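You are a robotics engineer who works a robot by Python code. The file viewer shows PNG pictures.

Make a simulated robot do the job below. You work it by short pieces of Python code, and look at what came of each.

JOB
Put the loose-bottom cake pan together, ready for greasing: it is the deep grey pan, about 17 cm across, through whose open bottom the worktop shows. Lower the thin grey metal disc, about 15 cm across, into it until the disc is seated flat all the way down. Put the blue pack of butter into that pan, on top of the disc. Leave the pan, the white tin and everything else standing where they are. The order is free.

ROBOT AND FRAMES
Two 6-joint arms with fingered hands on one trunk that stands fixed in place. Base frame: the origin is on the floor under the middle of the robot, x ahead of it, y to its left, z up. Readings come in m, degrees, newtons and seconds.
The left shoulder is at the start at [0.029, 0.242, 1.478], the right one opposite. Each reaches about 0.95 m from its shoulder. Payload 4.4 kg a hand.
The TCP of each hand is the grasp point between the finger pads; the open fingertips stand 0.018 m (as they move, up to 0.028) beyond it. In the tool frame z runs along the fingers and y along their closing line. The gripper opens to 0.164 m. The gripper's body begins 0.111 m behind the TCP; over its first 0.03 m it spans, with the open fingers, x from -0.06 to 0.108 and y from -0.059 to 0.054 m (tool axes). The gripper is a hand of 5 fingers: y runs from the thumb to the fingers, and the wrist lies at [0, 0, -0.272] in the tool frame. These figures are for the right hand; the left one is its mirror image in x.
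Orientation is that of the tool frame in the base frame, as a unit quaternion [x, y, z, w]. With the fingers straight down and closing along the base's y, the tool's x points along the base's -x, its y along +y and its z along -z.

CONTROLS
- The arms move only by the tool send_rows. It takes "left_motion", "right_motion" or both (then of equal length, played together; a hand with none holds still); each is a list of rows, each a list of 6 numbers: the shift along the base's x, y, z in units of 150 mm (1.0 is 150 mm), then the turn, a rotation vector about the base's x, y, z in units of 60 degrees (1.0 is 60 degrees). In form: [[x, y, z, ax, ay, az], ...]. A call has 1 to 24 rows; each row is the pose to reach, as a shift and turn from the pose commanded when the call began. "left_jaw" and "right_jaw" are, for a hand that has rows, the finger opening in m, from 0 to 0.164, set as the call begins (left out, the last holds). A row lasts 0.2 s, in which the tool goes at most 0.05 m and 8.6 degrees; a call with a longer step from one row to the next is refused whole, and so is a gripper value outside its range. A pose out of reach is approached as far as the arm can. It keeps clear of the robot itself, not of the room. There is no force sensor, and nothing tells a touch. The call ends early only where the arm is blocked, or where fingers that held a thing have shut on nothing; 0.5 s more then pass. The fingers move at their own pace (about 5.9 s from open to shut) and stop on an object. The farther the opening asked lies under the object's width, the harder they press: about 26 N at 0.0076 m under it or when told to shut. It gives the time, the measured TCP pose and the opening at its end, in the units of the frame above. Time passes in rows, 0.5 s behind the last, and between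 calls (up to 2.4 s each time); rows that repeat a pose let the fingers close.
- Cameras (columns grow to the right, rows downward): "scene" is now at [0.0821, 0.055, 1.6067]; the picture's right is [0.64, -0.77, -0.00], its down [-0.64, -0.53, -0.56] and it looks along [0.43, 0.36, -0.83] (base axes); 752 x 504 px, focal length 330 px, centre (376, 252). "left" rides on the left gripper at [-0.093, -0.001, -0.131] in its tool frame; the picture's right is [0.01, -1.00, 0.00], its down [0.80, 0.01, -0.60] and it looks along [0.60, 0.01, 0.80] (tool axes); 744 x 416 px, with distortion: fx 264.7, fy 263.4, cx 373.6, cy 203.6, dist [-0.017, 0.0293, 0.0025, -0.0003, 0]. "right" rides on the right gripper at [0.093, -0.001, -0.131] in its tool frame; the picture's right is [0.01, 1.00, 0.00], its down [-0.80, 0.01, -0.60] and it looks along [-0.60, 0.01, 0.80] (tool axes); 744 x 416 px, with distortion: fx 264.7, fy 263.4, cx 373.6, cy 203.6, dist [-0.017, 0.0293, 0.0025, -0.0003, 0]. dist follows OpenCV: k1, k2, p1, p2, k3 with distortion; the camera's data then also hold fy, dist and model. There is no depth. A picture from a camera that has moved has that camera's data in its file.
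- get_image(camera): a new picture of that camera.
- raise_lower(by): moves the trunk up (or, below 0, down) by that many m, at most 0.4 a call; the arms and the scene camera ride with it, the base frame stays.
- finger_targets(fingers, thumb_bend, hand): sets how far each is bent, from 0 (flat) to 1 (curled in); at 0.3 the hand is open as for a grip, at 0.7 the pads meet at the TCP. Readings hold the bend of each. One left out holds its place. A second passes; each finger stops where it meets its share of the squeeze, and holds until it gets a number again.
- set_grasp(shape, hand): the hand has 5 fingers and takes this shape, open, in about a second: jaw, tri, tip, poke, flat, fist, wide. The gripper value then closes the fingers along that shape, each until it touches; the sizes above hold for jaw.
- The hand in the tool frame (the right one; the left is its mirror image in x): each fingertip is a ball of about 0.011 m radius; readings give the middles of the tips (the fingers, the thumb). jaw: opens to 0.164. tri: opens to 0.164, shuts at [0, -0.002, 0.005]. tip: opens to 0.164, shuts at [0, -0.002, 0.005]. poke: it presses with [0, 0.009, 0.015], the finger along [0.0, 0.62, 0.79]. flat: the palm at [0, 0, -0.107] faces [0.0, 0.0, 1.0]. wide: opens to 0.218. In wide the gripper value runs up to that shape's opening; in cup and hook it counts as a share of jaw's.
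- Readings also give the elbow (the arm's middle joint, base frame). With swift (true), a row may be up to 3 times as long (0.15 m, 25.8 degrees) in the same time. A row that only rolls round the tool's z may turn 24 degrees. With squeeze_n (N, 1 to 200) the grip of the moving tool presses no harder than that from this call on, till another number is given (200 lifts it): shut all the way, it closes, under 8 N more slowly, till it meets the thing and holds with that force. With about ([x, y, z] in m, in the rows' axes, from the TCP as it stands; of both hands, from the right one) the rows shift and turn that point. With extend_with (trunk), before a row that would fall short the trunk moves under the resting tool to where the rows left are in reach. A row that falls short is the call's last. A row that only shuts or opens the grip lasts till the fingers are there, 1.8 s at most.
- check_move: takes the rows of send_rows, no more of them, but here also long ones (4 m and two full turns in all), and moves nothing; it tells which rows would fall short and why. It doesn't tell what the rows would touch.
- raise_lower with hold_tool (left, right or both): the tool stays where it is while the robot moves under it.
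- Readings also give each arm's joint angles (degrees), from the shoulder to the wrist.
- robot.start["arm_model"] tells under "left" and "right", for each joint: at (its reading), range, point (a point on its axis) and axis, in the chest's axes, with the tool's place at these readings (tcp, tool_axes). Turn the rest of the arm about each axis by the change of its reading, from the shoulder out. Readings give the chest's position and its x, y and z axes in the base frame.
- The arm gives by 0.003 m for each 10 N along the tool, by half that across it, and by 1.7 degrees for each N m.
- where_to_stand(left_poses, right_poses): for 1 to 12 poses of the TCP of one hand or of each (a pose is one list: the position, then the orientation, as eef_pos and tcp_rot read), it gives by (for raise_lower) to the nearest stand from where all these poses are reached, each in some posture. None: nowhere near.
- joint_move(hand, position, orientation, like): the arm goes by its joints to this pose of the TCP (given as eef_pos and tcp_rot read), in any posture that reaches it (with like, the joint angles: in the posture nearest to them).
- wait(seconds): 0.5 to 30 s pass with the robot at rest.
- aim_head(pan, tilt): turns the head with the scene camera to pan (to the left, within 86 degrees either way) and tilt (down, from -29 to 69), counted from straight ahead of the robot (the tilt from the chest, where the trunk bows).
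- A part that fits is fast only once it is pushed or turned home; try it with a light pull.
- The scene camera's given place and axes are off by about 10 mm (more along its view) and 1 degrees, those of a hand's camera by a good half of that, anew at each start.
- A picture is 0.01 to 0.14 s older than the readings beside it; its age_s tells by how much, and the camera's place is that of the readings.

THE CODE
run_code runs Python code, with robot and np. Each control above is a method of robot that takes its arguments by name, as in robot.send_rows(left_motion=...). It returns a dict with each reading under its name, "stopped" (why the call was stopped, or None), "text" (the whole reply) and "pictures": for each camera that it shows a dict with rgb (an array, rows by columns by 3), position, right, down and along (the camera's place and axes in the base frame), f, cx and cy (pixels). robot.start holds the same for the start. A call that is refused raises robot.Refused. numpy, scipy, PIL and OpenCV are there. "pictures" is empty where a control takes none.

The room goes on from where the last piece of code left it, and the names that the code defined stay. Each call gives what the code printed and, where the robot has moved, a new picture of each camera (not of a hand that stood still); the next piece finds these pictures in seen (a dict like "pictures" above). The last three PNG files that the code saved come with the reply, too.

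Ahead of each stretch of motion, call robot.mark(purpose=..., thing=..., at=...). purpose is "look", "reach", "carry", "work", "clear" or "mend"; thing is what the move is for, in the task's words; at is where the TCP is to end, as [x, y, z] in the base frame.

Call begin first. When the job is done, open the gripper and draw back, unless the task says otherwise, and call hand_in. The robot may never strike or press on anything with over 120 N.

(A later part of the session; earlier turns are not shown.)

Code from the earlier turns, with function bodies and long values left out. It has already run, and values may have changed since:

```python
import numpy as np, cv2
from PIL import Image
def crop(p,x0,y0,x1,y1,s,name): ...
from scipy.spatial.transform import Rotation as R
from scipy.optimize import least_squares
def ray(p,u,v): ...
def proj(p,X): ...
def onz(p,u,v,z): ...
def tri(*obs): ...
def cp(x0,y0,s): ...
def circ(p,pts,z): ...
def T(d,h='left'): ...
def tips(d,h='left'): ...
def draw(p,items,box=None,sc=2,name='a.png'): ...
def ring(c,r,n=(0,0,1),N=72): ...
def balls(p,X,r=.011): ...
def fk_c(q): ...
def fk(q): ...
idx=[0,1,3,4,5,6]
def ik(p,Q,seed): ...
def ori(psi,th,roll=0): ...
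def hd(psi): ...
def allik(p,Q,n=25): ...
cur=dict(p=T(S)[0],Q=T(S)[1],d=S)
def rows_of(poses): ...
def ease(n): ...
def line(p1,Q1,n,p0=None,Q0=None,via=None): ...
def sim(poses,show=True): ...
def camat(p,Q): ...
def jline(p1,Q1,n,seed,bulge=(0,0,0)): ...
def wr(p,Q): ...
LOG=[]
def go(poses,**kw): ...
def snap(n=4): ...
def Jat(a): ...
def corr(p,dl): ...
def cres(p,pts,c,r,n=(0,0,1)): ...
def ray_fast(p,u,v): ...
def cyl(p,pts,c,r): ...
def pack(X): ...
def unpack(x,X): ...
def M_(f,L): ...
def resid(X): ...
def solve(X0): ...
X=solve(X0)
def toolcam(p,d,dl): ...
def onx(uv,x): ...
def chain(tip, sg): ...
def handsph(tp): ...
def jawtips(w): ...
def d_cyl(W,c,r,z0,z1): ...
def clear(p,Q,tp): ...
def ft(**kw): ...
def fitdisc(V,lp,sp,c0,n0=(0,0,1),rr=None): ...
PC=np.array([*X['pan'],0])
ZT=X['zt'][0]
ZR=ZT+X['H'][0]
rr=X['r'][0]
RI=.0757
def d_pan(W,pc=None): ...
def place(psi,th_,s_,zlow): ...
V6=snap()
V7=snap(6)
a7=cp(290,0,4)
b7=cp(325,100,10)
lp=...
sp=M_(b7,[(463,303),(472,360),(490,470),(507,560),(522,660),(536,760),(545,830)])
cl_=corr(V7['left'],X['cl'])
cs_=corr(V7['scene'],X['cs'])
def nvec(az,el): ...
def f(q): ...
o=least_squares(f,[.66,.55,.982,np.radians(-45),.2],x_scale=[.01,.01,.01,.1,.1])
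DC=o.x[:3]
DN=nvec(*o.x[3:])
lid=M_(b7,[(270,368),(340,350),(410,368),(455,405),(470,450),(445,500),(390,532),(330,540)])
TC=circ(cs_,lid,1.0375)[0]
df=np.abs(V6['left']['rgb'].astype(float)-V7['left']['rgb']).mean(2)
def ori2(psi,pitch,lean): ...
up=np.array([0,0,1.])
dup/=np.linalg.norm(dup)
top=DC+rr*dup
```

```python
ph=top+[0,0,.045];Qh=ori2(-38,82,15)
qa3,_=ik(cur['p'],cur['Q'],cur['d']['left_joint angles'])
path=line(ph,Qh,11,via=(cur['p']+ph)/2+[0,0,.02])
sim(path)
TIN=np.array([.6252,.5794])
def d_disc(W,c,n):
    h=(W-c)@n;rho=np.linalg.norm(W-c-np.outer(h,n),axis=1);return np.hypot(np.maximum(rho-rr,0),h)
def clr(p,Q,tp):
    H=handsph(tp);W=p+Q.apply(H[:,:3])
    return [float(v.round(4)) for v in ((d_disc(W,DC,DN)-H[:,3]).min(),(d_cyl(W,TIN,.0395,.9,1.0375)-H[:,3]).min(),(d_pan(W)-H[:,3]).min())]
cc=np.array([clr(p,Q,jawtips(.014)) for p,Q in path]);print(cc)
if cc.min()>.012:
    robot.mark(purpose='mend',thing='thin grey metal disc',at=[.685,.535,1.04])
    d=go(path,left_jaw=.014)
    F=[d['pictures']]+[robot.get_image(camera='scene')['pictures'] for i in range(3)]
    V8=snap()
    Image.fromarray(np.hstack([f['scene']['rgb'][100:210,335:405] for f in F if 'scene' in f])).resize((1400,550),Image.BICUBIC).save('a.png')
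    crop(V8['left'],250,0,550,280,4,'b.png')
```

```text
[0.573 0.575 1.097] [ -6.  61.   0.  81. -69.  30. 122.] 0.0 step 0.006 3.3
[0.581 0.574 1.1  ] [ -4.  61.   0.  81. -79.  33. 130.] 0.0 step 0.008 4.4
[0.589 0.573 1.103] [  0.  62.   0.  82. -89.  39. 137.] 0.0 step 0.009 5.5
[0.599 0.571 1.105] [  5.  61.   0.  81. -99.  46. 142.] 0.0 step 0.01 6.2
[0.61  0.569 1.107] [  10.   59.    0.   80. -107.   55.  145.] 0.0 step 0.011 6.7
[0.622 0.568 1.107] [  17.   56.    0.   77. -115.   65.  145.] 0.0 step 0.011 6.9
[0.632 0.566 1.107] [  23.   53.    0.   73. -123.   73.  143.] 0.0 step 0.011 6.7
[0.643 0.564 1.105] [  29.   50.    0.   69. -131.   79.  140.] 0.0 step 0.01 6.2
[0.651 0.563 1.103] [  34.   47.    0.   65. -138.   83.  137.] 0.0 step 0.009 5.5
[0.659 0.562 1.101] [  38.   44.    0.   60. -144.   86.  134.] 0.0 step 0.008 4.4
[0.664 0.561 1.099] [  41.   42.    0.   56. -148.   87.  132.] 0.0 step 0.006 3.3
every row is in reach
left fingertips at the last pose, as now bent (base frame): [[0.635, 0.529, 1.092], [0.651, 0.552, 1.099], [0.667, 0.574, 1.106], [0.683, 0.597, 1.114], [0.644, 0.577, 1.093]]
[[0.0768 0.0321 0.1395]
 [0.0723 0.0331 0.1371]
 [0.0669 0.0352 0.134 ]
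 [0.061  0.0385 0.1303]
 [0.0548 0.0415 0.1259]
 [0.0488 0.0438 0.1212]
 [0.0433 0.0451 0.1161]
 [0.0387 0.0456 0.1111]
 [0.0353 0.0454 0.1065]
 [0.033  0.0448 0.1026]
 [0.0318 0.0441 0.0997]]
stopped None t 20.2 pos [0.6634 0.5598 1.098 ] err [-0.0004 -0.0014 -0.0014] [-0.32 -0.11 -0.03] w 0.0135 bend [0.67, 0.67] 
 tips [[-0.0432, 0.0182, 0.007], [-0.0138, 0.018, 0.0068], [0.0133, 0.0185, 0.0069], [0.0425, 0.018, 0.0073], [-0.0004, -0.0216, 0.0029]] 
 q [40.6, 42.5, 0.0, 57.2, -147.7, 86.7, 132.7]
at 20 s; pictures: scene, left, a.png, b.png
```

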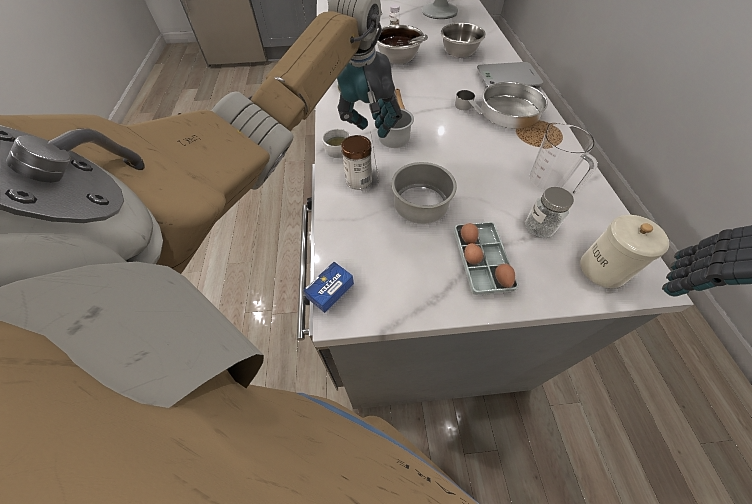

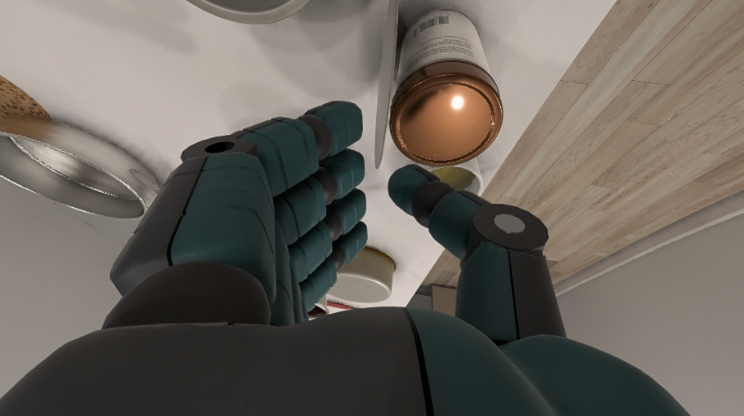

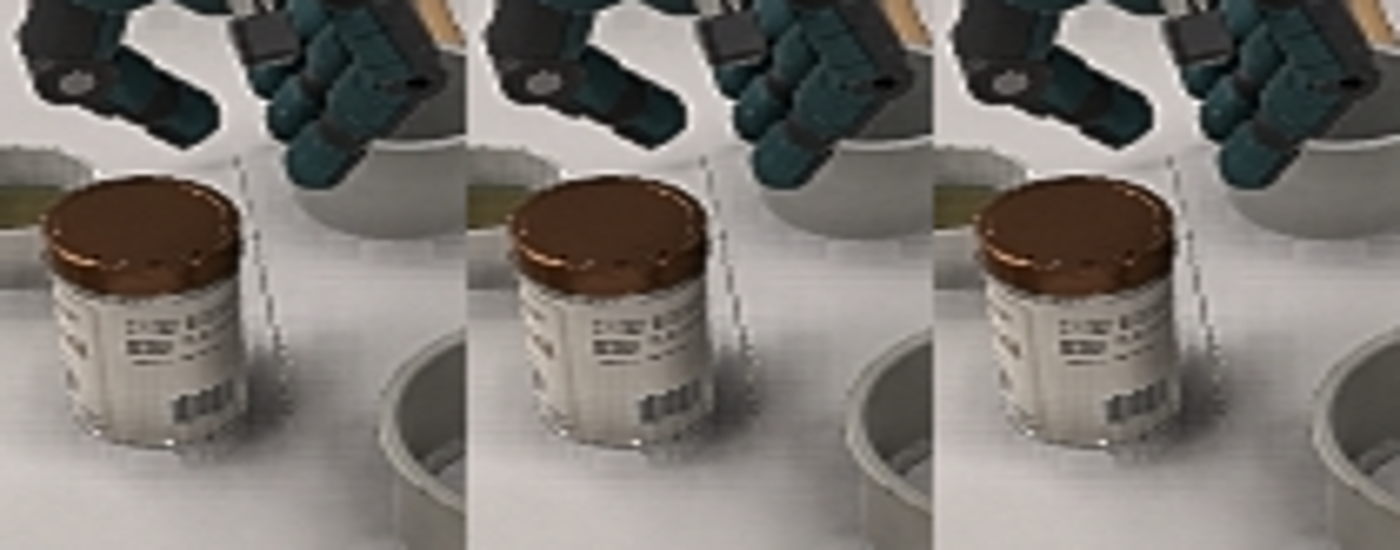

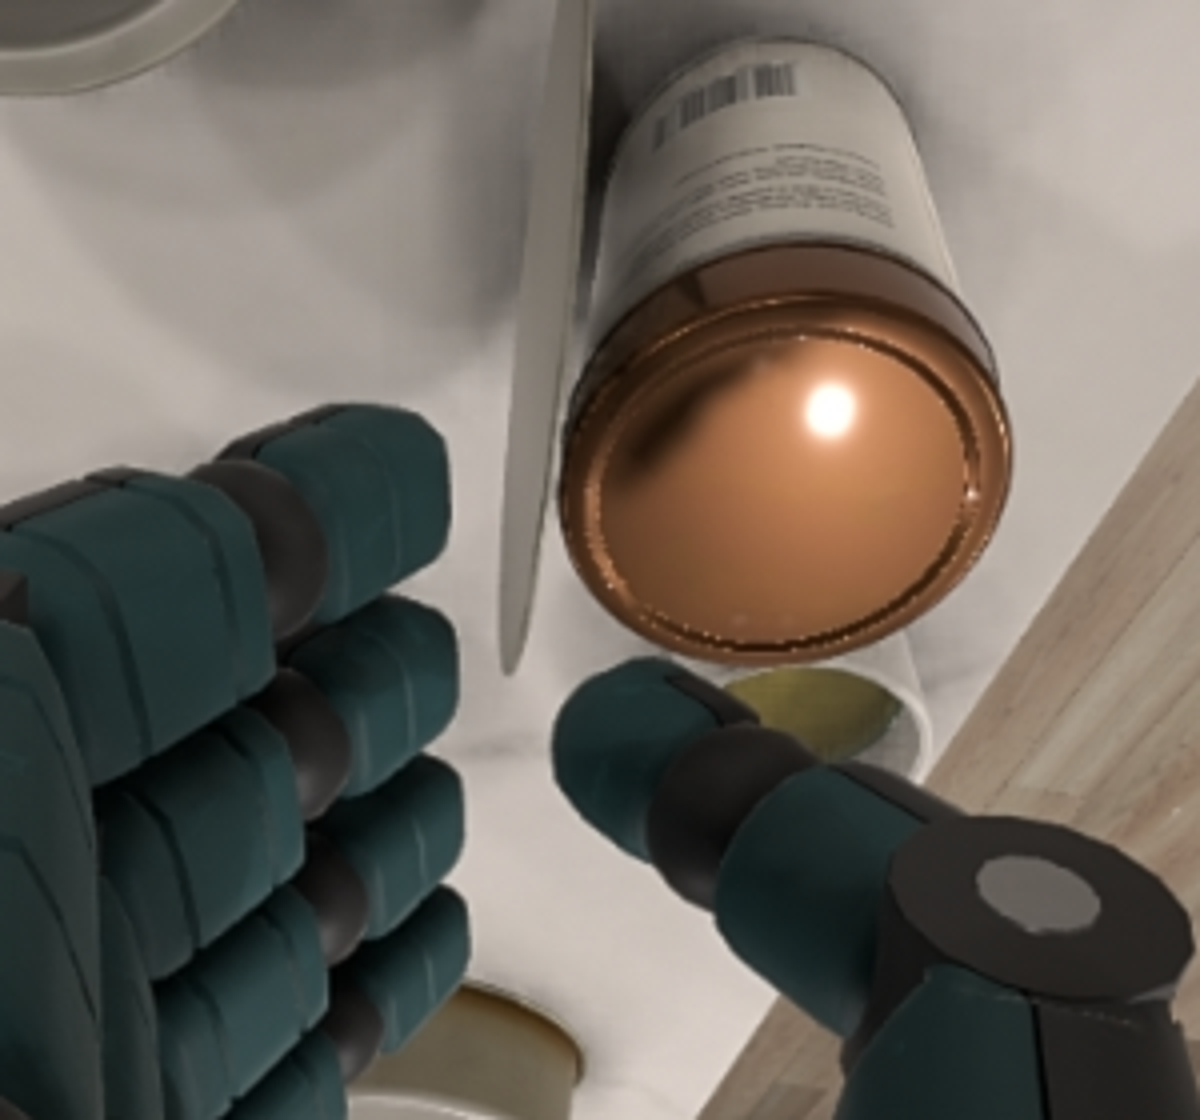

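```python
a8=cp(250,0,4)
lp8=M_(a8,[(556,10),(536,150),(518,300),(505,450),(499,580),(502,655),(509,676),(521,650),(538,560),(558,420),(575,280),(586,150),(594,20)])
lid8=M_(a8,[(560,490),(572,555),(620,620),(700,657),(770,666),(860,648),(940,598),(990,535),(1012,460)])
c8=corr(V8['left'],X['cl'])
o=least_squares(lambda q:np.r_[f(q),cres(c8,lp8,q[:3],rr,nvec(q[3],q[4]))],[*DC,np.radians(-43.6),.11],x_scale=[.01,.01,.01,.1,.1]);print(o.x[:3],np.degrees(o.x[3:]),o.fun.round(1))
DC=o.x[:3];DN=nvec(*o.x[3:]);azD=np.degrees(o.x[3])
dup=up-DN*DN[2];dup/=np.linalg.norm(dup);top=DC+rr*dup;print(top)
for z in [1.03,1.034,1.038]: print(z,circ(c8,lid8,z))
print('base',circ(c8,M_(a8,[(635,125),(680,70),(740,40),(800,38),(860,65),(900,110)]),ZT))
draw(c8,[(ring(DC,rr,DN),(255,0,0)),(ring([*TIN,1.0375],.039),(0,255,0)),(ring([*PC[:2],ZR],RI),(0,255,0)),(ring([*PC[:2],ZR],.0853),(0,255,0))],(150,0,550,280),3,'a.png')
```

```text
[0.6686406  0.55482912 0.98260913] [-44.43693923   7.15538617] [-1.   0.5  1.1  1.1  0.2 -0.7 -1.5 -1.  -0.1  1.   2.   0.3  0.3  0.3
  0.5  0.4  0.1 -0.1  0.1 -0.1 -0.4 -0.1 -1.9 -0.8 -0.7 -0.6 -0.3  0.6
  2.   1.   0.8  0.4 -0.3 -0.8 -2. ]
[0.66216778 0.56117595 1.05482044]
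1.03 (array([0.6254, 0.585 , 0.0417]), np.float64(0.0003))
1.034 (array([0.6242, 0.5824, 0.0408]), np.float64(0.0003))
1.038 (array([0.623 , 0.5799, 0.0398]), np.float64(0.0003))
base (array([0.6234, 0.5779, 0.038 ]), np.float64(0.0005))
at 20 s; pictures: a.png
```

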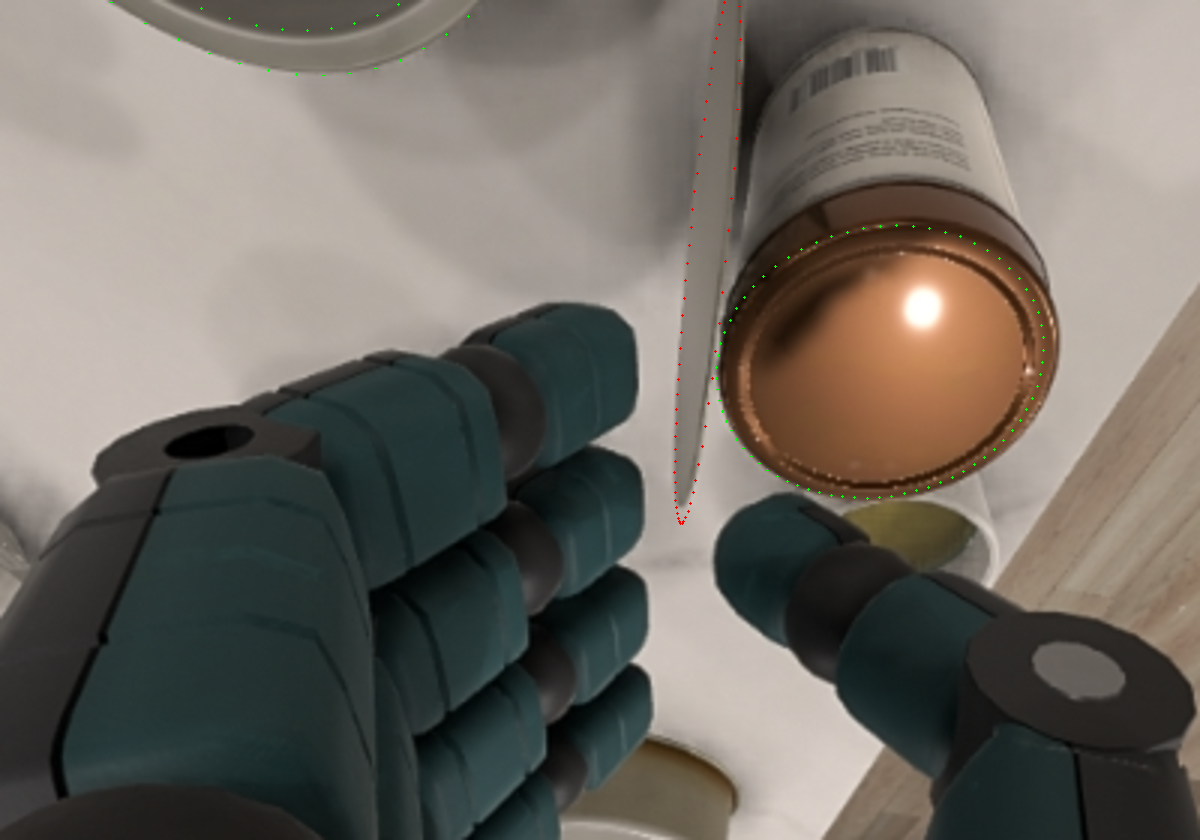

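```python
def f2(q):
    n=nvec(q[3],q[4]);return np.r_[.3*f(q)[:11],f(q)[11:],cres(c8,lp8,q[:3],rr,n),proj(c8,ring(q[:3],rr,n,360))[:,1].max()-a8(509,676)[1]]
o=least_squares(f2,[*DC,np.radians(-44),.12],x_scale=[.01,.01,.01,.1,.1]);print(o.x[:3],np.degrees(o.x[3:]),o.fun.round(1))
DC=o.x[:3];DN=nvec(*o.x[3:]);azD=np.degrees(o.x[3])
dup=up-DN*DN[2];dup/=np.linalg.norm(dup);top=DC+rr*dup;FC=DC-rr*dup;hh=hd(azD);uu=hd(azD+90)
TIN=np.array([.6238,.5792])
tp=np.array(cur['d']['left_fingertips'])
def tinclr(p,Q):
    H=chain(tp[4],-1);H[:,3]=np.maximum(H[:,3],.0145);return (d_cyl(p+Q.apply(H[:,:3]),TIN,.041,.9,1.038)-H[:,3]).min()
Qc=ori2(azD,89,15)
pc1=top-.002*uu-Qc.apply([0,-.0015,.005]);pc1[2]+=1.0548-(pc1+Qc.apply(tp[4]))[2]
print(pc1,tinclr(pc1,Qc),clr(pc1,Qc,tp))
path=line(pc1+[0,0,.018],Qc,3)+line(pc1,Qc,3,pc1+[0,0,.018],Qc)
sim(path,False);print([clr(p,Q,tp) for p,Q in path])
d=go(path);V9=snap(2)
crop(V9['left'],280,0,520,260,4,'a.png');crop(V9['scene'],330,100,420,200,10,'b.png')
```

```text
[0.66644464 0.55174104 0.98149441] [-44.90320429   7.33983727] [-0.5 -0.2 -0.1 -0.3 -0.8 -1.4 -2.  -1.3 -0.6  0.1  0.6  0.1  0.   0.
  0.3  0.2 -0.1 -0.3  0.3  0.5 -0.1 -1.1 -1.  -0.1  0.   0.2  0.4  0.9
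  0.6 -0.   0.3  0.4  0.1 -0.  -0.8  1.6]
[0.65853632 0.55497198 1.05808124] 0.0022999999999999254 [0.0071, 0.0063, 0.0618]
every row is in reach
left fingertips at the last pose, as now bent (base frame): [[0.643, 0.514, 1.041], [0.662, 0.533, 1.048], [0.681, 0.553, 1.055], [0.701, 0.573, 1.063], [0.643, 0.571, 1.055]]
[[0.0263, 0.038, 0.0924], [0.0179, 0.0297, 0.0827], [0.0129, 0.0243, 0.0762], [0.0103, 0.019, 0.0719], [0.008, 0.0116, 0.0659], [0.0071, 0.0063, 0.0618]]
stopped None t 21.7 pos [0.6586 0.5557 1.061 ] err [0.0001 0.0007 0.0029] [ 0.07 -0.1  -0.27] w 0.0138 bend [0.67, 0.66] 
 tips [[-0.0432, 0.0182, 0.007], [-0.0138, 0.018, 0.0068], [0.0133, 0.0185, 0.0069], [0.0425, 0.018, 0.0073], [0.0002, -0.0205, 0.0027]] 
 q [42.2, 38.2, 0.0, 51.3, -155.2, 85.4, 123.8]
at 22 s; pictures: scene, left, a.png, b.png
```

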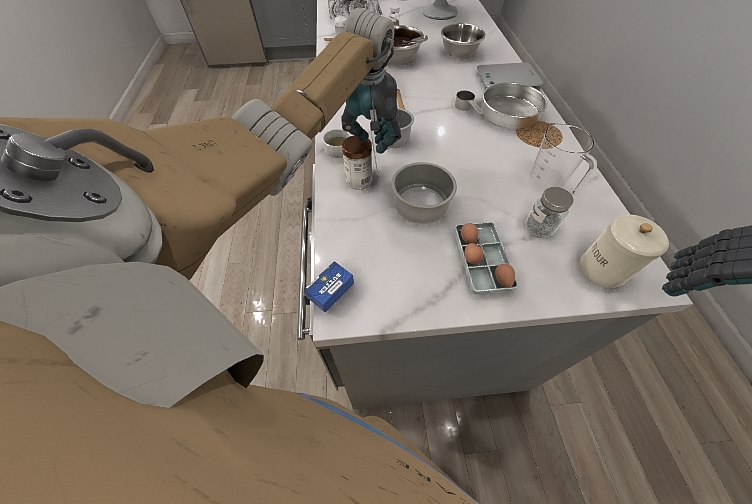

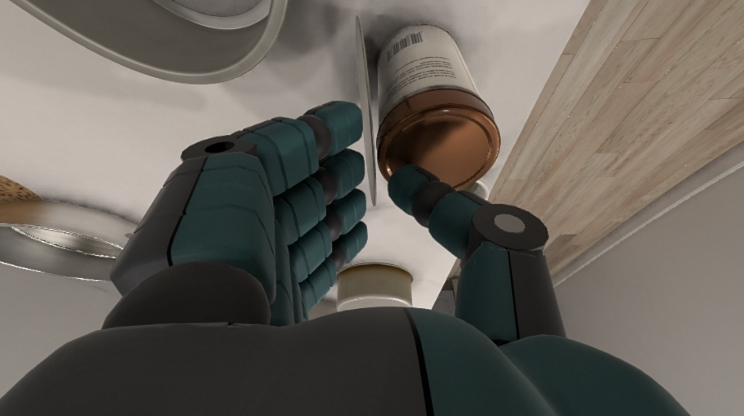

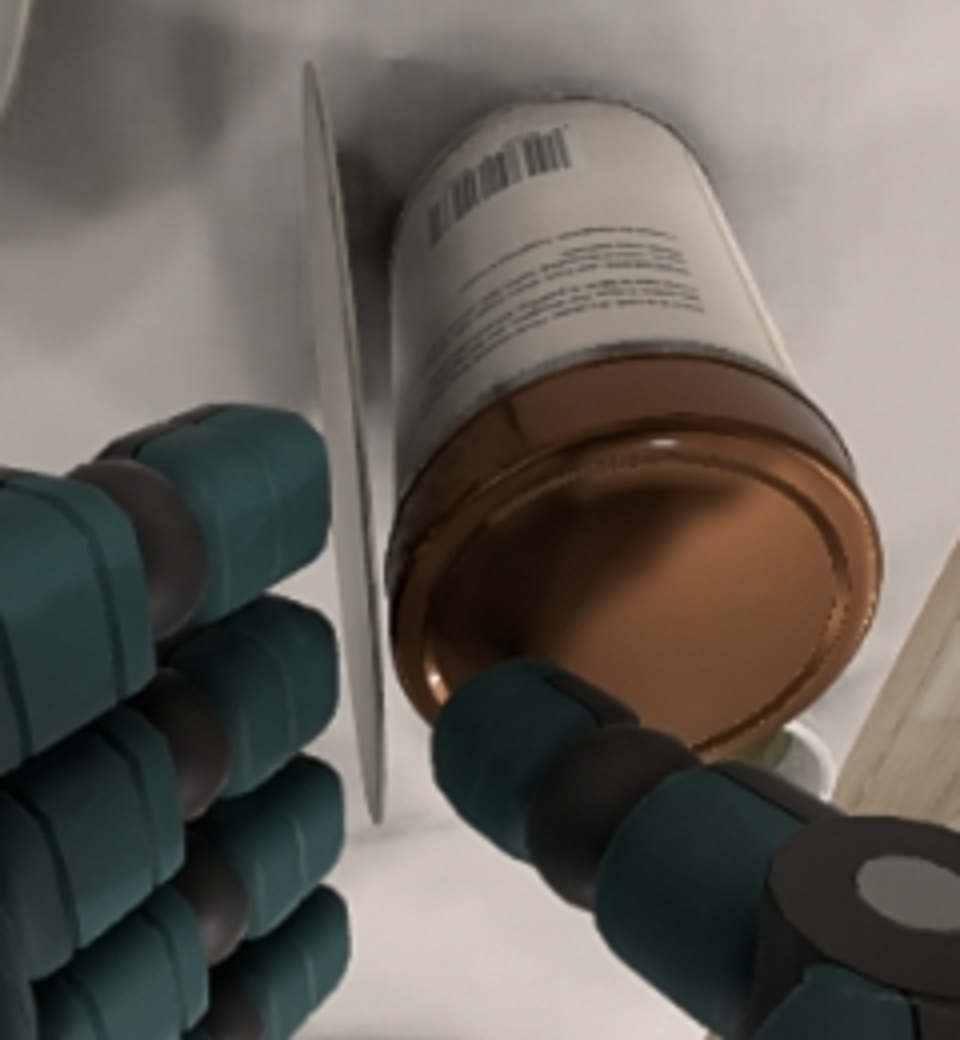

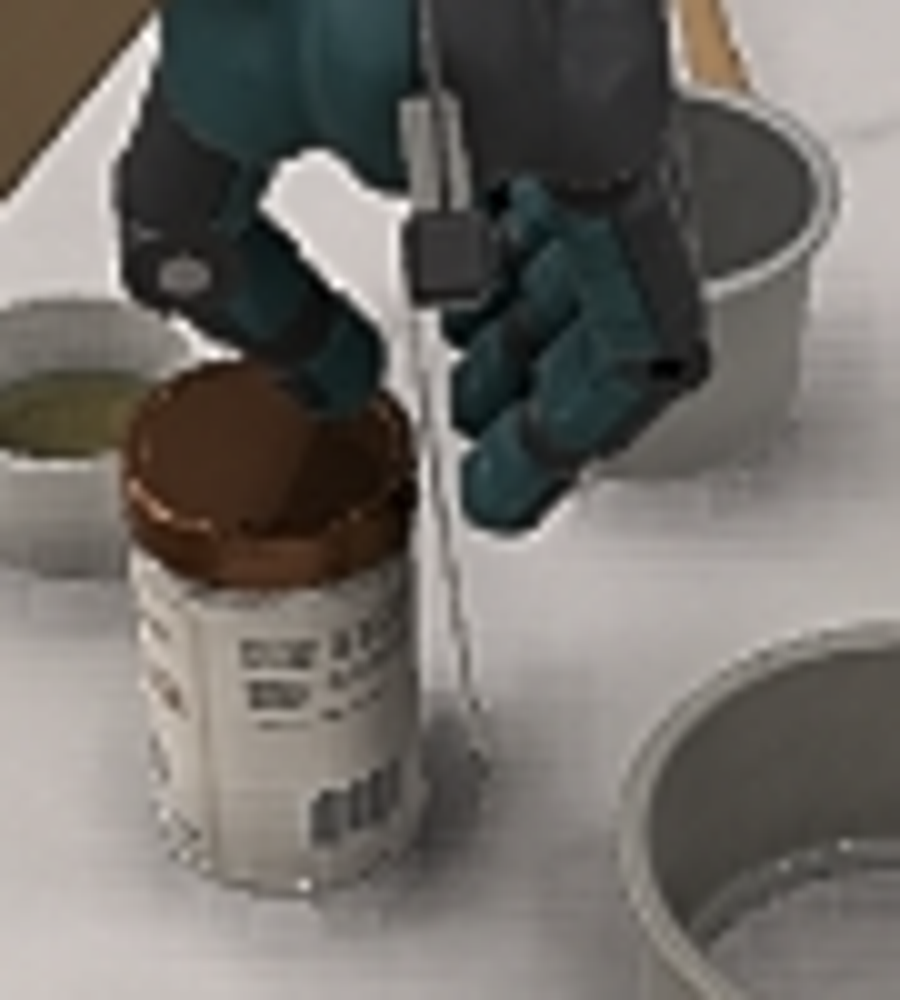

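```python
a9=cp(280,0,4);c9=corr(V9['left'],X['cl'])
lid9=M_(a9,[(390,640),(400,685),(760,727),(830,675),(872,610),(882,565),(870,510)])
for z in [1.034,1.038,1.041]: print(z,circ(c9,lid9,z))
print('base',circ(c9,M_(a9,[(410,195),(460,135),(530,102),(590,97),(650,112),(685,145)]),ZT))
lp9=M_(a9,[(305,150),(310,300),(320,420),(337,570),(355,720),(368,800),(384,790),(382,680),(373,520),(358,350),(340,200),(322,100)])
def f3(q):
    n=nvec(q[3],q[4]);uv=proj(c9,ring(q[:3],rr,n,360))
    return np.r_[cres(c9,lp9,q[:3],rr,n),uv[:,1].max()-a9(378,826)[1],uv[:,1].min()-a9(308,60)[1],f(q)[11:19]]
o=least_squares(f3,[*DC,np.radians(-44),.12],x_scale=[.01,.01,.01,.1,.1]);print(o.x[:3],np.degrees(o.x[3:]),o.fun.round(1))
print(T(V9['d'])[0]+T(V9['d'])[1].apply([-.093,-.001,-.131]),V9['left']['position'])
for V in LOG:
    dd=V['d'];pf,Qf,_=fk(np.array(dd['left_joint angles']));A=np.array(dd['chest axes']).T
    pm=np.array(dd['chest position'])+A@fk_c(np.array(dd['left_joint angles']))[0]
    print((T(dd)[0]-pm).round(4),dd['chest position'],dd['chest axes'][2],dd['right_eef_pos'])
```

```text
1.034 (array([0.6253, 0.5817, 0.0412]), np.float64(0.0006))
1.038 (array([0.6236, 0.5784, 0.04  ]), np.float64(0.0005))
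1.041 (array([0.6224, 0.5759, 0.0392]), np.float64(0.0005))
base (array([0.6261, 0.5809, 0.0406]), np.float64(0.0004))
[0.6666609  0.55125424 0.98126131] [-44.74467341   7.26430494] [ 0.2 -0.4 -0.2  0.4  0.2 -0.1  0.2  0.2 -0.1 -0.2 -0.2  0.3 -0.   0.
 -0.1 -0.1 -0.1  0.1  0.  -0.2 -0.4  0.2]
[0.5686899  0.4703287  1.16317101] [0.5688 0.4693 1.1638]
[ 0.0068  0.0029 -0.0063] [0.0087, 0.0043, 1.4751] [0.0055, 0.0028, 1.0] [0.6621, -0.2424, 1.1013]
[ 0.0072  0.0027 -0.0055] [0.0083, 0.0042, 1.4751] [0.0053, 0.0028, 1.0] [0.6624, -0.2424, 1.1014]
[ 0.0071  0.0023 -0.0065] [0.0091, 0.0041, 1.4751] [0.0058, 0.0027, 1.0] [0.6626, -0.2423, 1.1014]
[ 0.0072  0.0018 -0.0064] [0.0089, 0.003, 1.4762] [0.0057, 0.0024, 1.0] [0.6625, -0.2426, 1.1013]
[ 0.0078  0.0033 -0.0084] [0.0087, 0.0034, 1.4762] [0.0056, 0.0027, 1.0] [0.6624, -0.2423, 1.1015]
[ 0.0075  0.0027 -0.0075] [0.0085, 0.004, 1.4757] [0.0058, 0.0028, 1.0] [0.6626, -0.2422, 1.1013]
[ 0.0081  0.0031 -0.0083] [0.0083, 0.0037, 1.4758] [0.0057, 0.0026, 1.0] [0.6626, -0.2425, 1.1012]
[ 0.0081  0.0031 -0.0083] [0.0083, 0.0037, 1.4758] [0.0057, 0.0026, 1.0] [0.6626, -0.2425, 1.1012]
[ 0.0074  0.0013 -0.0071] [0.0118, 0.003, 1.4741] [0.0081, 0.0017, 1.0] [0.6631, -0.2414, 1.1006]
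[ 0.0064  0.0029 -0.0084] [0.0107, 0.0024, 1.4761] [0.0066, 0.0012, 1.0] [0.6615, -0.2432, 1.1019]
at 22 s; pictures: none, as the robot has not moved
```

```python
DC=o.x[:3];DN=nvec(*o.x[3:]);azD=np.degrees(o.x[3])
dup=up-DN*DN[2];dup/=np.linalg.norm(dup);top=DC+rr*dup;FC=DC-rr*dup;hh=hd(azD);uu=hd(azD+90)
cur['p']=T(cur['d'])[0]-[0,0,.0005]
gam=np.radians(11);e_up=np.sin(gam)*hh+np.cos(gam)*up;lam=np.radians(15)
pin=FC+rr*e_up+(rr-.020)*(np.cos(lam)*e_up-np.sin(lam)*uu)
pg=pin-Qc.apply([0,-.001,.005]);dl=pg-cur['p'];print(pg,dl@hh,dl@uu,dl[2])
Sh,Su,Sz=dl@hh,dl@uu,dl[2]
way=[(.002,0,-.004),(.007,0,-.0042),(.013,0,-.0042),(.019,0,-.0042),(.025,0,-.005),(.031,.1*Su,-.008),(.036,.35*Su,-.0125),(Sh-.003,.65*Su,-.0175),(Sh-.001,.9*Su,Sz+.0015),(Sh,Su,Sz)]
path=[(cur['p']+a*hh+b*uu+c*up,Qc) for a,b,c in way]
print([round(tinclr(p+[0,0,.001],Q),4) for p,Q in path]);sim(path)
```

```text
[0.68008801 0.51688807 1.03539778] 0.04258348119603582 -0.012439747491847413 -0.025102222380675165
[np.float64(0.0017), np.float64(0.0015), np.float64(0.0015), np.float64(0.0015), np.float64(0.0014), np.float64(0.0014), np.float64(0.0022), np.float64(0.0018), np.float64(-0.0), np.float64(-0.0)]
[0.66  0.554 1.056] [  42.   38.    0.   50. -156.   85.  124.] 0.0 step 0.004 0.0
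[0.664 0.551 1.056] [  43.   37.    0.   49. -156.   85.  124.] 0.0 step 0.005 0.0
[0.668 0.547 1.056] [  44.   37.    0.   48. -157.   85.  124.] 0.0 step 0.006 0.0
[0.672 0.542 1.056] [  45.   36.    0.   47. -157.   85.  124.] 0.0 step 0.006 0.0
[0.676 0.538 1.056] [  45.   36.    0.   46. -158.   84.  124.] 0.0 step 0.006 0.0
[0.68  0.533 1.052] [  46.   35.    0.   45. -158.   83.  124.] 0.0 step 0.007 0.0
[0.681 0.527 1.048] [  46.   34.    0.   45. -159.   83.  125.] 0.0 step 0.007 0.0
[0.681 0.522 1.043] [  46.   34.    0.   45. -159.   83.  125.] 0.0 step 0.007 0.0
[0.68  0.518 1.037] [  45.   33.    0.   46. -160.   83.  125.] 0.0 step 0.007 0.0
[0.68  0.517 1.035] [  45.   33.    0.   46. -160.   83.  126.] 0.0 step 0.002 0.0
every row is in reach
left fingertips at the last pose, as now bent (base frame): [[0.664, 0.475, 1.015], [0.684, 0.495, 1.023], [0.703, 0.514, 1.03], [0.723, 0.534, 1.038], [0.665, 0.531, 1.03]]
at 22 s; pictures: scene
```

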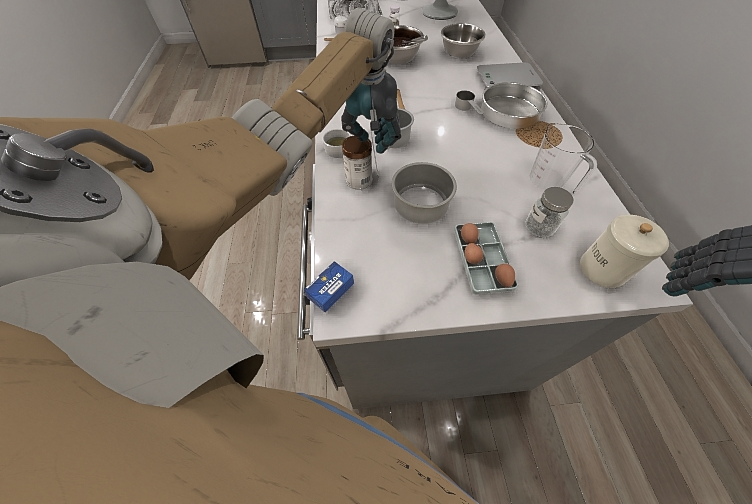

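```python
way=[(.001,-.001,-.004),(.007,-.002,-.0042),(.013,-.002,-.0042),(.019,-.002,-.0042),(.025,-.002,-.005),(.031,-.003,-.008),(.036,-.005,-.0125),(Sh-.002,.65*Su,-.0175),(Sh+.001,.9*Su,Sz+.0025),(Sh+.002,Su,Sz)]
path=[(cur['p']+a*hh+b*uu+c*up,Qc) for a,b,c in way]
robot.mark(purpose='mend',thing='thin grey metal disc',at=path[-1][0].tolist())
d=go(path);robot.get_image(camera='scene');V10=snap(2)
crop(V10['left'],280,0,560,280,4,'a.png');crop(V10['scene'],330,100,420,200,10,'b.png')
```

```text
stopped None t 24.1 pos [0.6906 0.5076 1.055 ] err [ 0.0091 -0.0079  0.0196] [ 0.76 -0.8  -0.48] w 0.0142 bend [0.65, 0.67] 
 tips [[-0.0428, 0.0213, 0.0071], [-0.0135, 0.021, 0.0073], [0.0144, 0.0212, 0.0068], [0.0426, 0.021, 0.0074], [-0.0003, -0.0171, 0.0019]] 
 q [47.0, 32.8, 0.0, 45.1, -160.6, 82.1, 125.3]
at 24 s; pictures: scene, left, a.png, b.png
```

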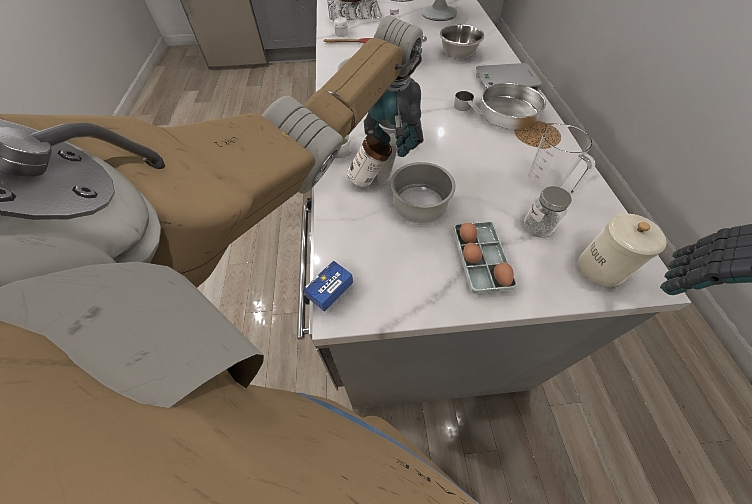

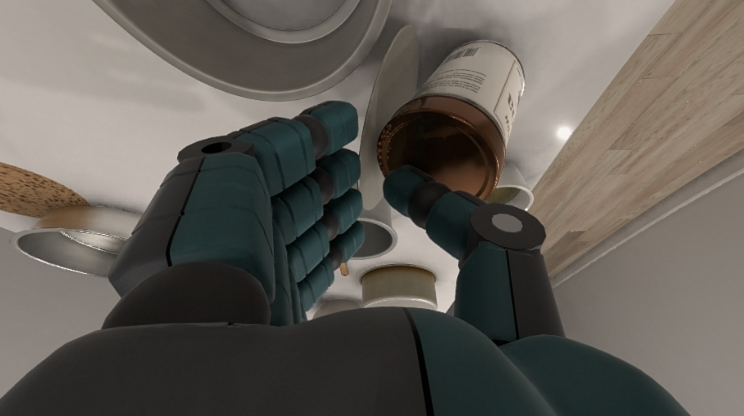

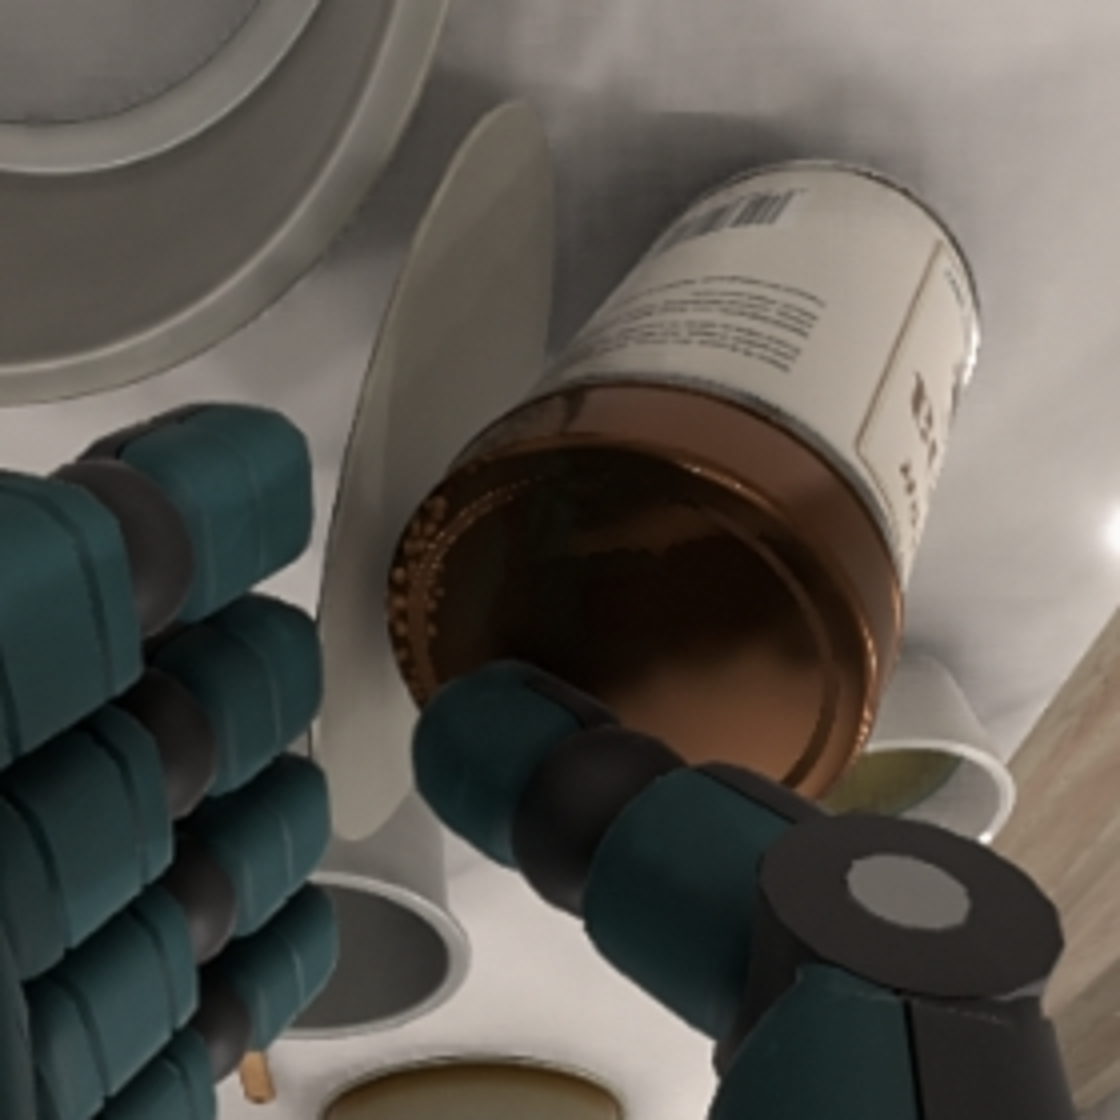

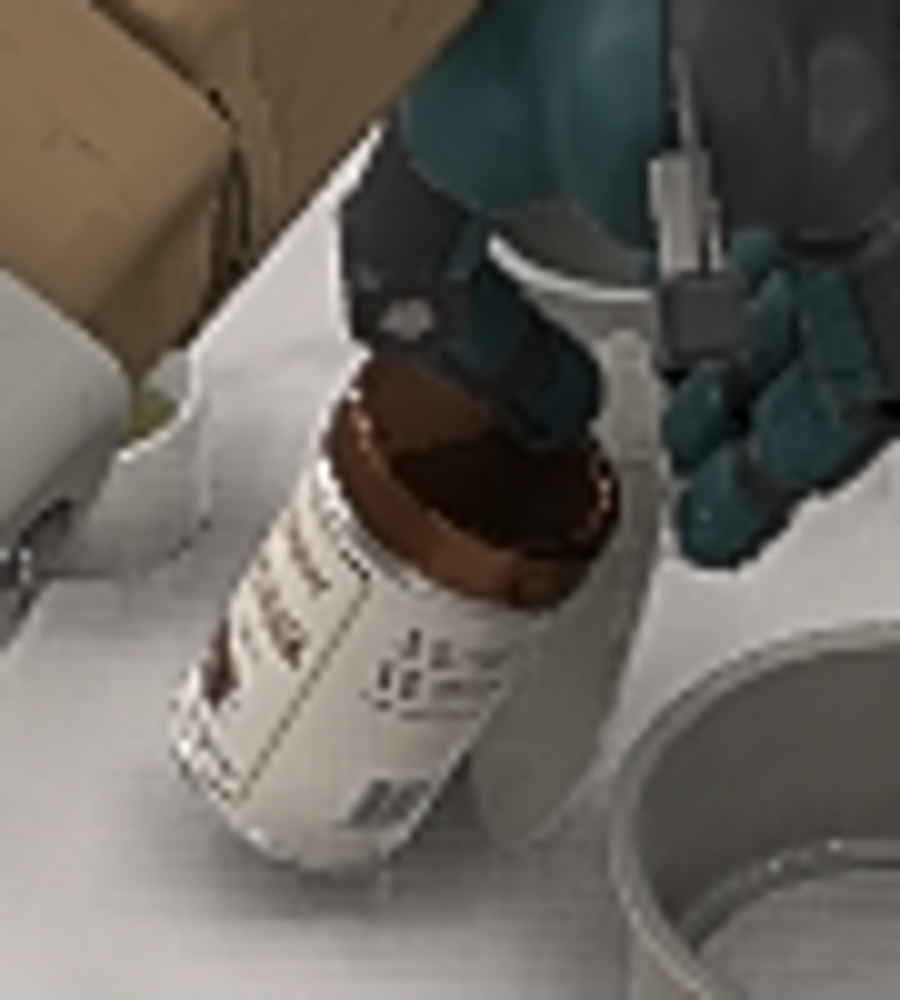

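```python
print(cur['d']['text'])
a10=cp(280,0,4);b10=cp(330,100,10);c10=corr(V10['left'],X['cl']);s10=corr(V10['scene'],X['cs'])
print(c10['position'],corr(d['pictures']['left'],X['cl'])['position'] if 'left' in d['pictures'] else None)
lp10=M_(a10,[(545,350),(553,230),(548,145),(518,100),(480,125),(435,195),(392,295),(352,430),(325,560),(313,720),(350,840),(390,820)])
sp10=M_(b10,[(625,325),(650,380),(660,480),(650,580),(625,680),(580,780),(540,835),(515,848),(485,820),(470,770)])
def fitup(cl_,lp,cs_,sp,x0):
    o=least_squares(lambda q:np.r_[cres(cl_,lp,q[:3],rr,nvec(q[3],q[4])),cres(cs_,sp,q[:3],rr,nvec(q[3],q[4])) if len(sp) else []],x0,x_scale=[.01,.01,.01,.1,.1]);print(o.x[:3].round(4),np.degrees(o.x[3:]).round(1),o.fun.round(1),'low',o.x[2]-rr*np.cos(o.x[4]))
    return o.x
x10=fitup(c10,lp10,s10,sp10,[.69,.53,.98,np.radians(-45),-.35])
def rel(d,x):
    n=nvec(*x[3:]);W=tips(d)-x[:3];h=W@n;print('tips: height',h.round(4),'depth',(rr-np.linalg.norm(W-np.outer(h,n),axis=1)).round(4),'u',(W@hd(np.degrees(x[3])+90)).round(4))
    e=up-n*n[2];e/=np.linalg.norm(e);print('floor contact',(x[:3]-rr*e).round(4),'was',FC.round(4))
rel(V10['d'],x10)
lid10=M_(a10,[(388,600),(398,660),(415,705),(835,785),(868,735),(882,690)])
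base10=M_(a10,[(700,205),(760,170),(820,160),(880,177),(935,220),(968,275),(980,330)])
def ft_(q):
    n=np.array([q[3],q[4],1]);n/=np.linalg.norm(n)
    return np.r_[cres(c10,lid10,q[:3]+.1275*n,.040,n),cres(c10,base10,q[:3],.0395,n),1000*(q[2]-.04*np.hypot(*n[:2])-ZT)]
o=least_squares(ft_,[.627,.577,.925,.25,-.33],x_scale=[.01,.01,.01,.1,.1]);print(o.x.round(4),np.degrees(np.arctan(np.hypot(*o.x[3:]))),np.degrees(np.arctan2(o.x[4],o.x[3])),o.fun.round(1))
n=np.array([o.x[3],o.x[4],1]);n/=np.linalg.norm(n);w=tips(V10['d'])[4]-(o.x[:3]+.1275*n);print('thumb over lid',w@n,np.linalg.norm(w-(w@n)*n),'lid normal in tool',T(V10['d'])[1].inv().apply(n))
draw(c10,[(ring(x10[:3],rr,nvec(*x10[3:])),(255,0,0)),(ring(o.x[:3]+.1275*n,.04,n),(0,255,0))],(280,0,560,280),4,'a.png')
```

```text
time: 24.1
left_eef_pos: [0.6906, 0.5076, 1.055]
left_tcp_rot: [0.916, 0.377, 0.133, -0.045]
left_gripper_width: 0.0142
left_shape: jaw
left_bend: [0.65, 0.67]
left_fingertips: [[-0.0428, 0.0213, 0.0071], [-0.0135, 0.021, 0.0073], [0.0144, 0.0212, 0.0068], [0.0426, 0.021, 0.0074], [-0.0003, -0.0171, 0.0019]]
left_joint angles: [47.0, 32.8, 0.0, 45.1, -160.6, 82.1, 125.3]
left_elbow: [0.305, 0.3922, 1.31]
right_eef_pos: [0.6616, -0.2439, 1.1]
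right_tcp_rot: [0.0, 1.0, -0.001, -0.001]
right_gripper_width: 0.1638
right_shape: jaw
right_bend: [0.3, 0.3]
right_fingertips: [[0.0432, 0.0931, 0.0073], [0.0145, 0.0933, 0.0072], [-0.0138, 0.0931, 0.0066], [-0.0429, 0.0929, 0.0074], [0.0005, -0.0963, 0.0043]]
right_joint angles: [53.1, 14.0, 0.0, 57.3, 15.9, -108.8, -82.1]
right_elbow: [0.3376, -0.2748, 1.299]
left joints allow a turn about the tool's z of: [290.0, -40.0]
trunk travel left (down, up): [-0.728, 0.014]
chest position: [0.008, -0.0037, 1.4766]
chest axes: [[1.0, -0.0003, -0.0053], [0.0003, 1.0, 0.0026], [0.0053, -0.0026, 1.0]]
head pan, tilt: [39.8, 55.7]
[0.59666566 0.41937121 1.16249368] None
[0.6864 0.5254 0.9769] [-45.9 -20.9] [-0.  -0.3  0.2  0.3 -0.6 -0.3  0.1  0.2  0.3 -0.1 -0.4  0.3  0.7 -0.4
  0.2  0.5  0.6  0.3  0.3  0.1 -0.7 -0.2] low 0.9089316373560176
tips: height [ 0.0139  0.0104  0.0073  0.0042 -0.0283] depth [-0.0117 -0.0063 -0.0115 -0.0239  0.0018] u [-0.0483 -0.0201  0.0065  0.0338 -0.0093]
floor contact [0.6683 0.544  0.9089] was [0.6732 0.5448 0.9091]
[ 0.6266  0.5769  0.9275  0.2703 -0.4367] 27.184498849074906 -58.24531035789985 [ 1.1  0.7 -0.3  0.2  0.5  0.3  0.7 -0.5 -1.1  0.   1.   0.6 -0.6 -1.3]
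thumb over lid 0.01866553367560133 0.017699658660923812 lid normal in tool [ 0.14694001  0.46121555 -0.87503649]
at 24 s; pictures: a.png
```

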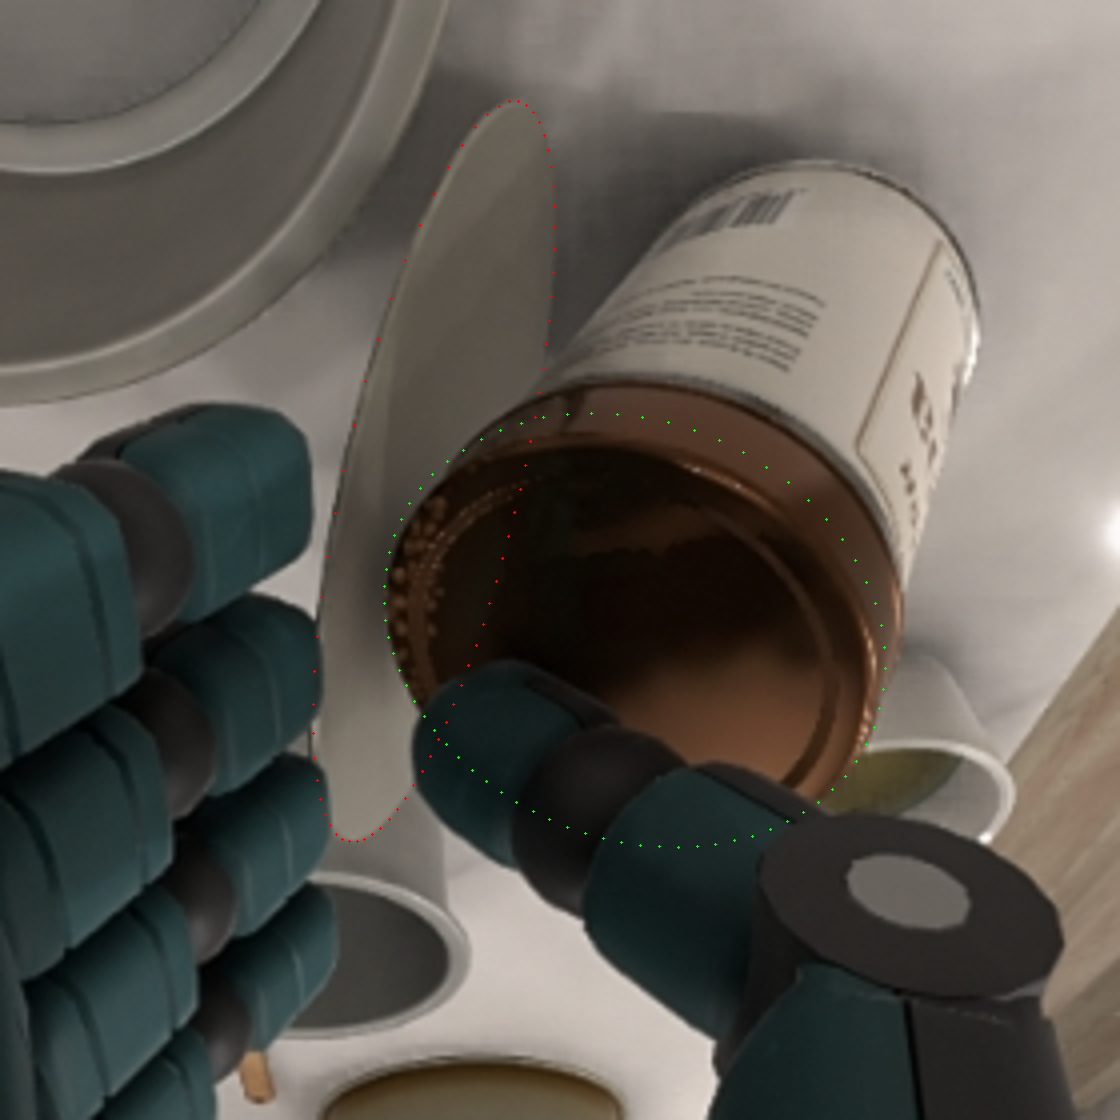

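```python
cur['p']=cur['p']-np.array([.0001,.0007,.0024])
pa_=cur['p'].copy();dirb=(pa_-pc1)*[1,1,0];Lb=np.linalg.norm(dirb);dirb/=Lb;print(pa_,Lb)
way=[(Lb-.001,1.039),(Lb-.003,1.045),(Lb-.006,1.050),(Lb-.010,1.0535),(Lb-.015,1.0555),(Lb-.020,1.0565),(.022,1.057),(.020,1.0575)]
path=[(np.r_[(pc1+a*dirb)[:2],z],Qc) for a,z in way]
robot.mark(purpose='mend',thing='white tin',at=path[-1][0].tolist())
d=go(path);robot.get_image(camera='scene');V11=snap(2)
crop(V11['left'],280,0,560,280,4,'a.png');crop(V11['scene'],330,100,420,200,10,'b.png')
```

```text
[0.68140851 0.51478018 1.03299778] 0.046244117084559284
stopped None t 26.2 pos [0.6697 0.5369 1.0631] err [ 0.0013 -0.0007  0.0056] [ 0.5   0.08 -0.32] w 0.0143 bend [0.67, 0.66] 
 tips [[-0.0429, 0.0179, 0.0065], [-0.0142, 0.018, 0.006], [0.0144, 0.0177, 0.0062], [0.0432, 0.0172, 0.0063], [0.0006, -0.0232, 0.0043]] 
 q [43.7, 36.3, 0.0, 50.7, -157.4, 85.7, 124.7]
at 27 s; pictures: scene, right, left, a.png, b.png
```

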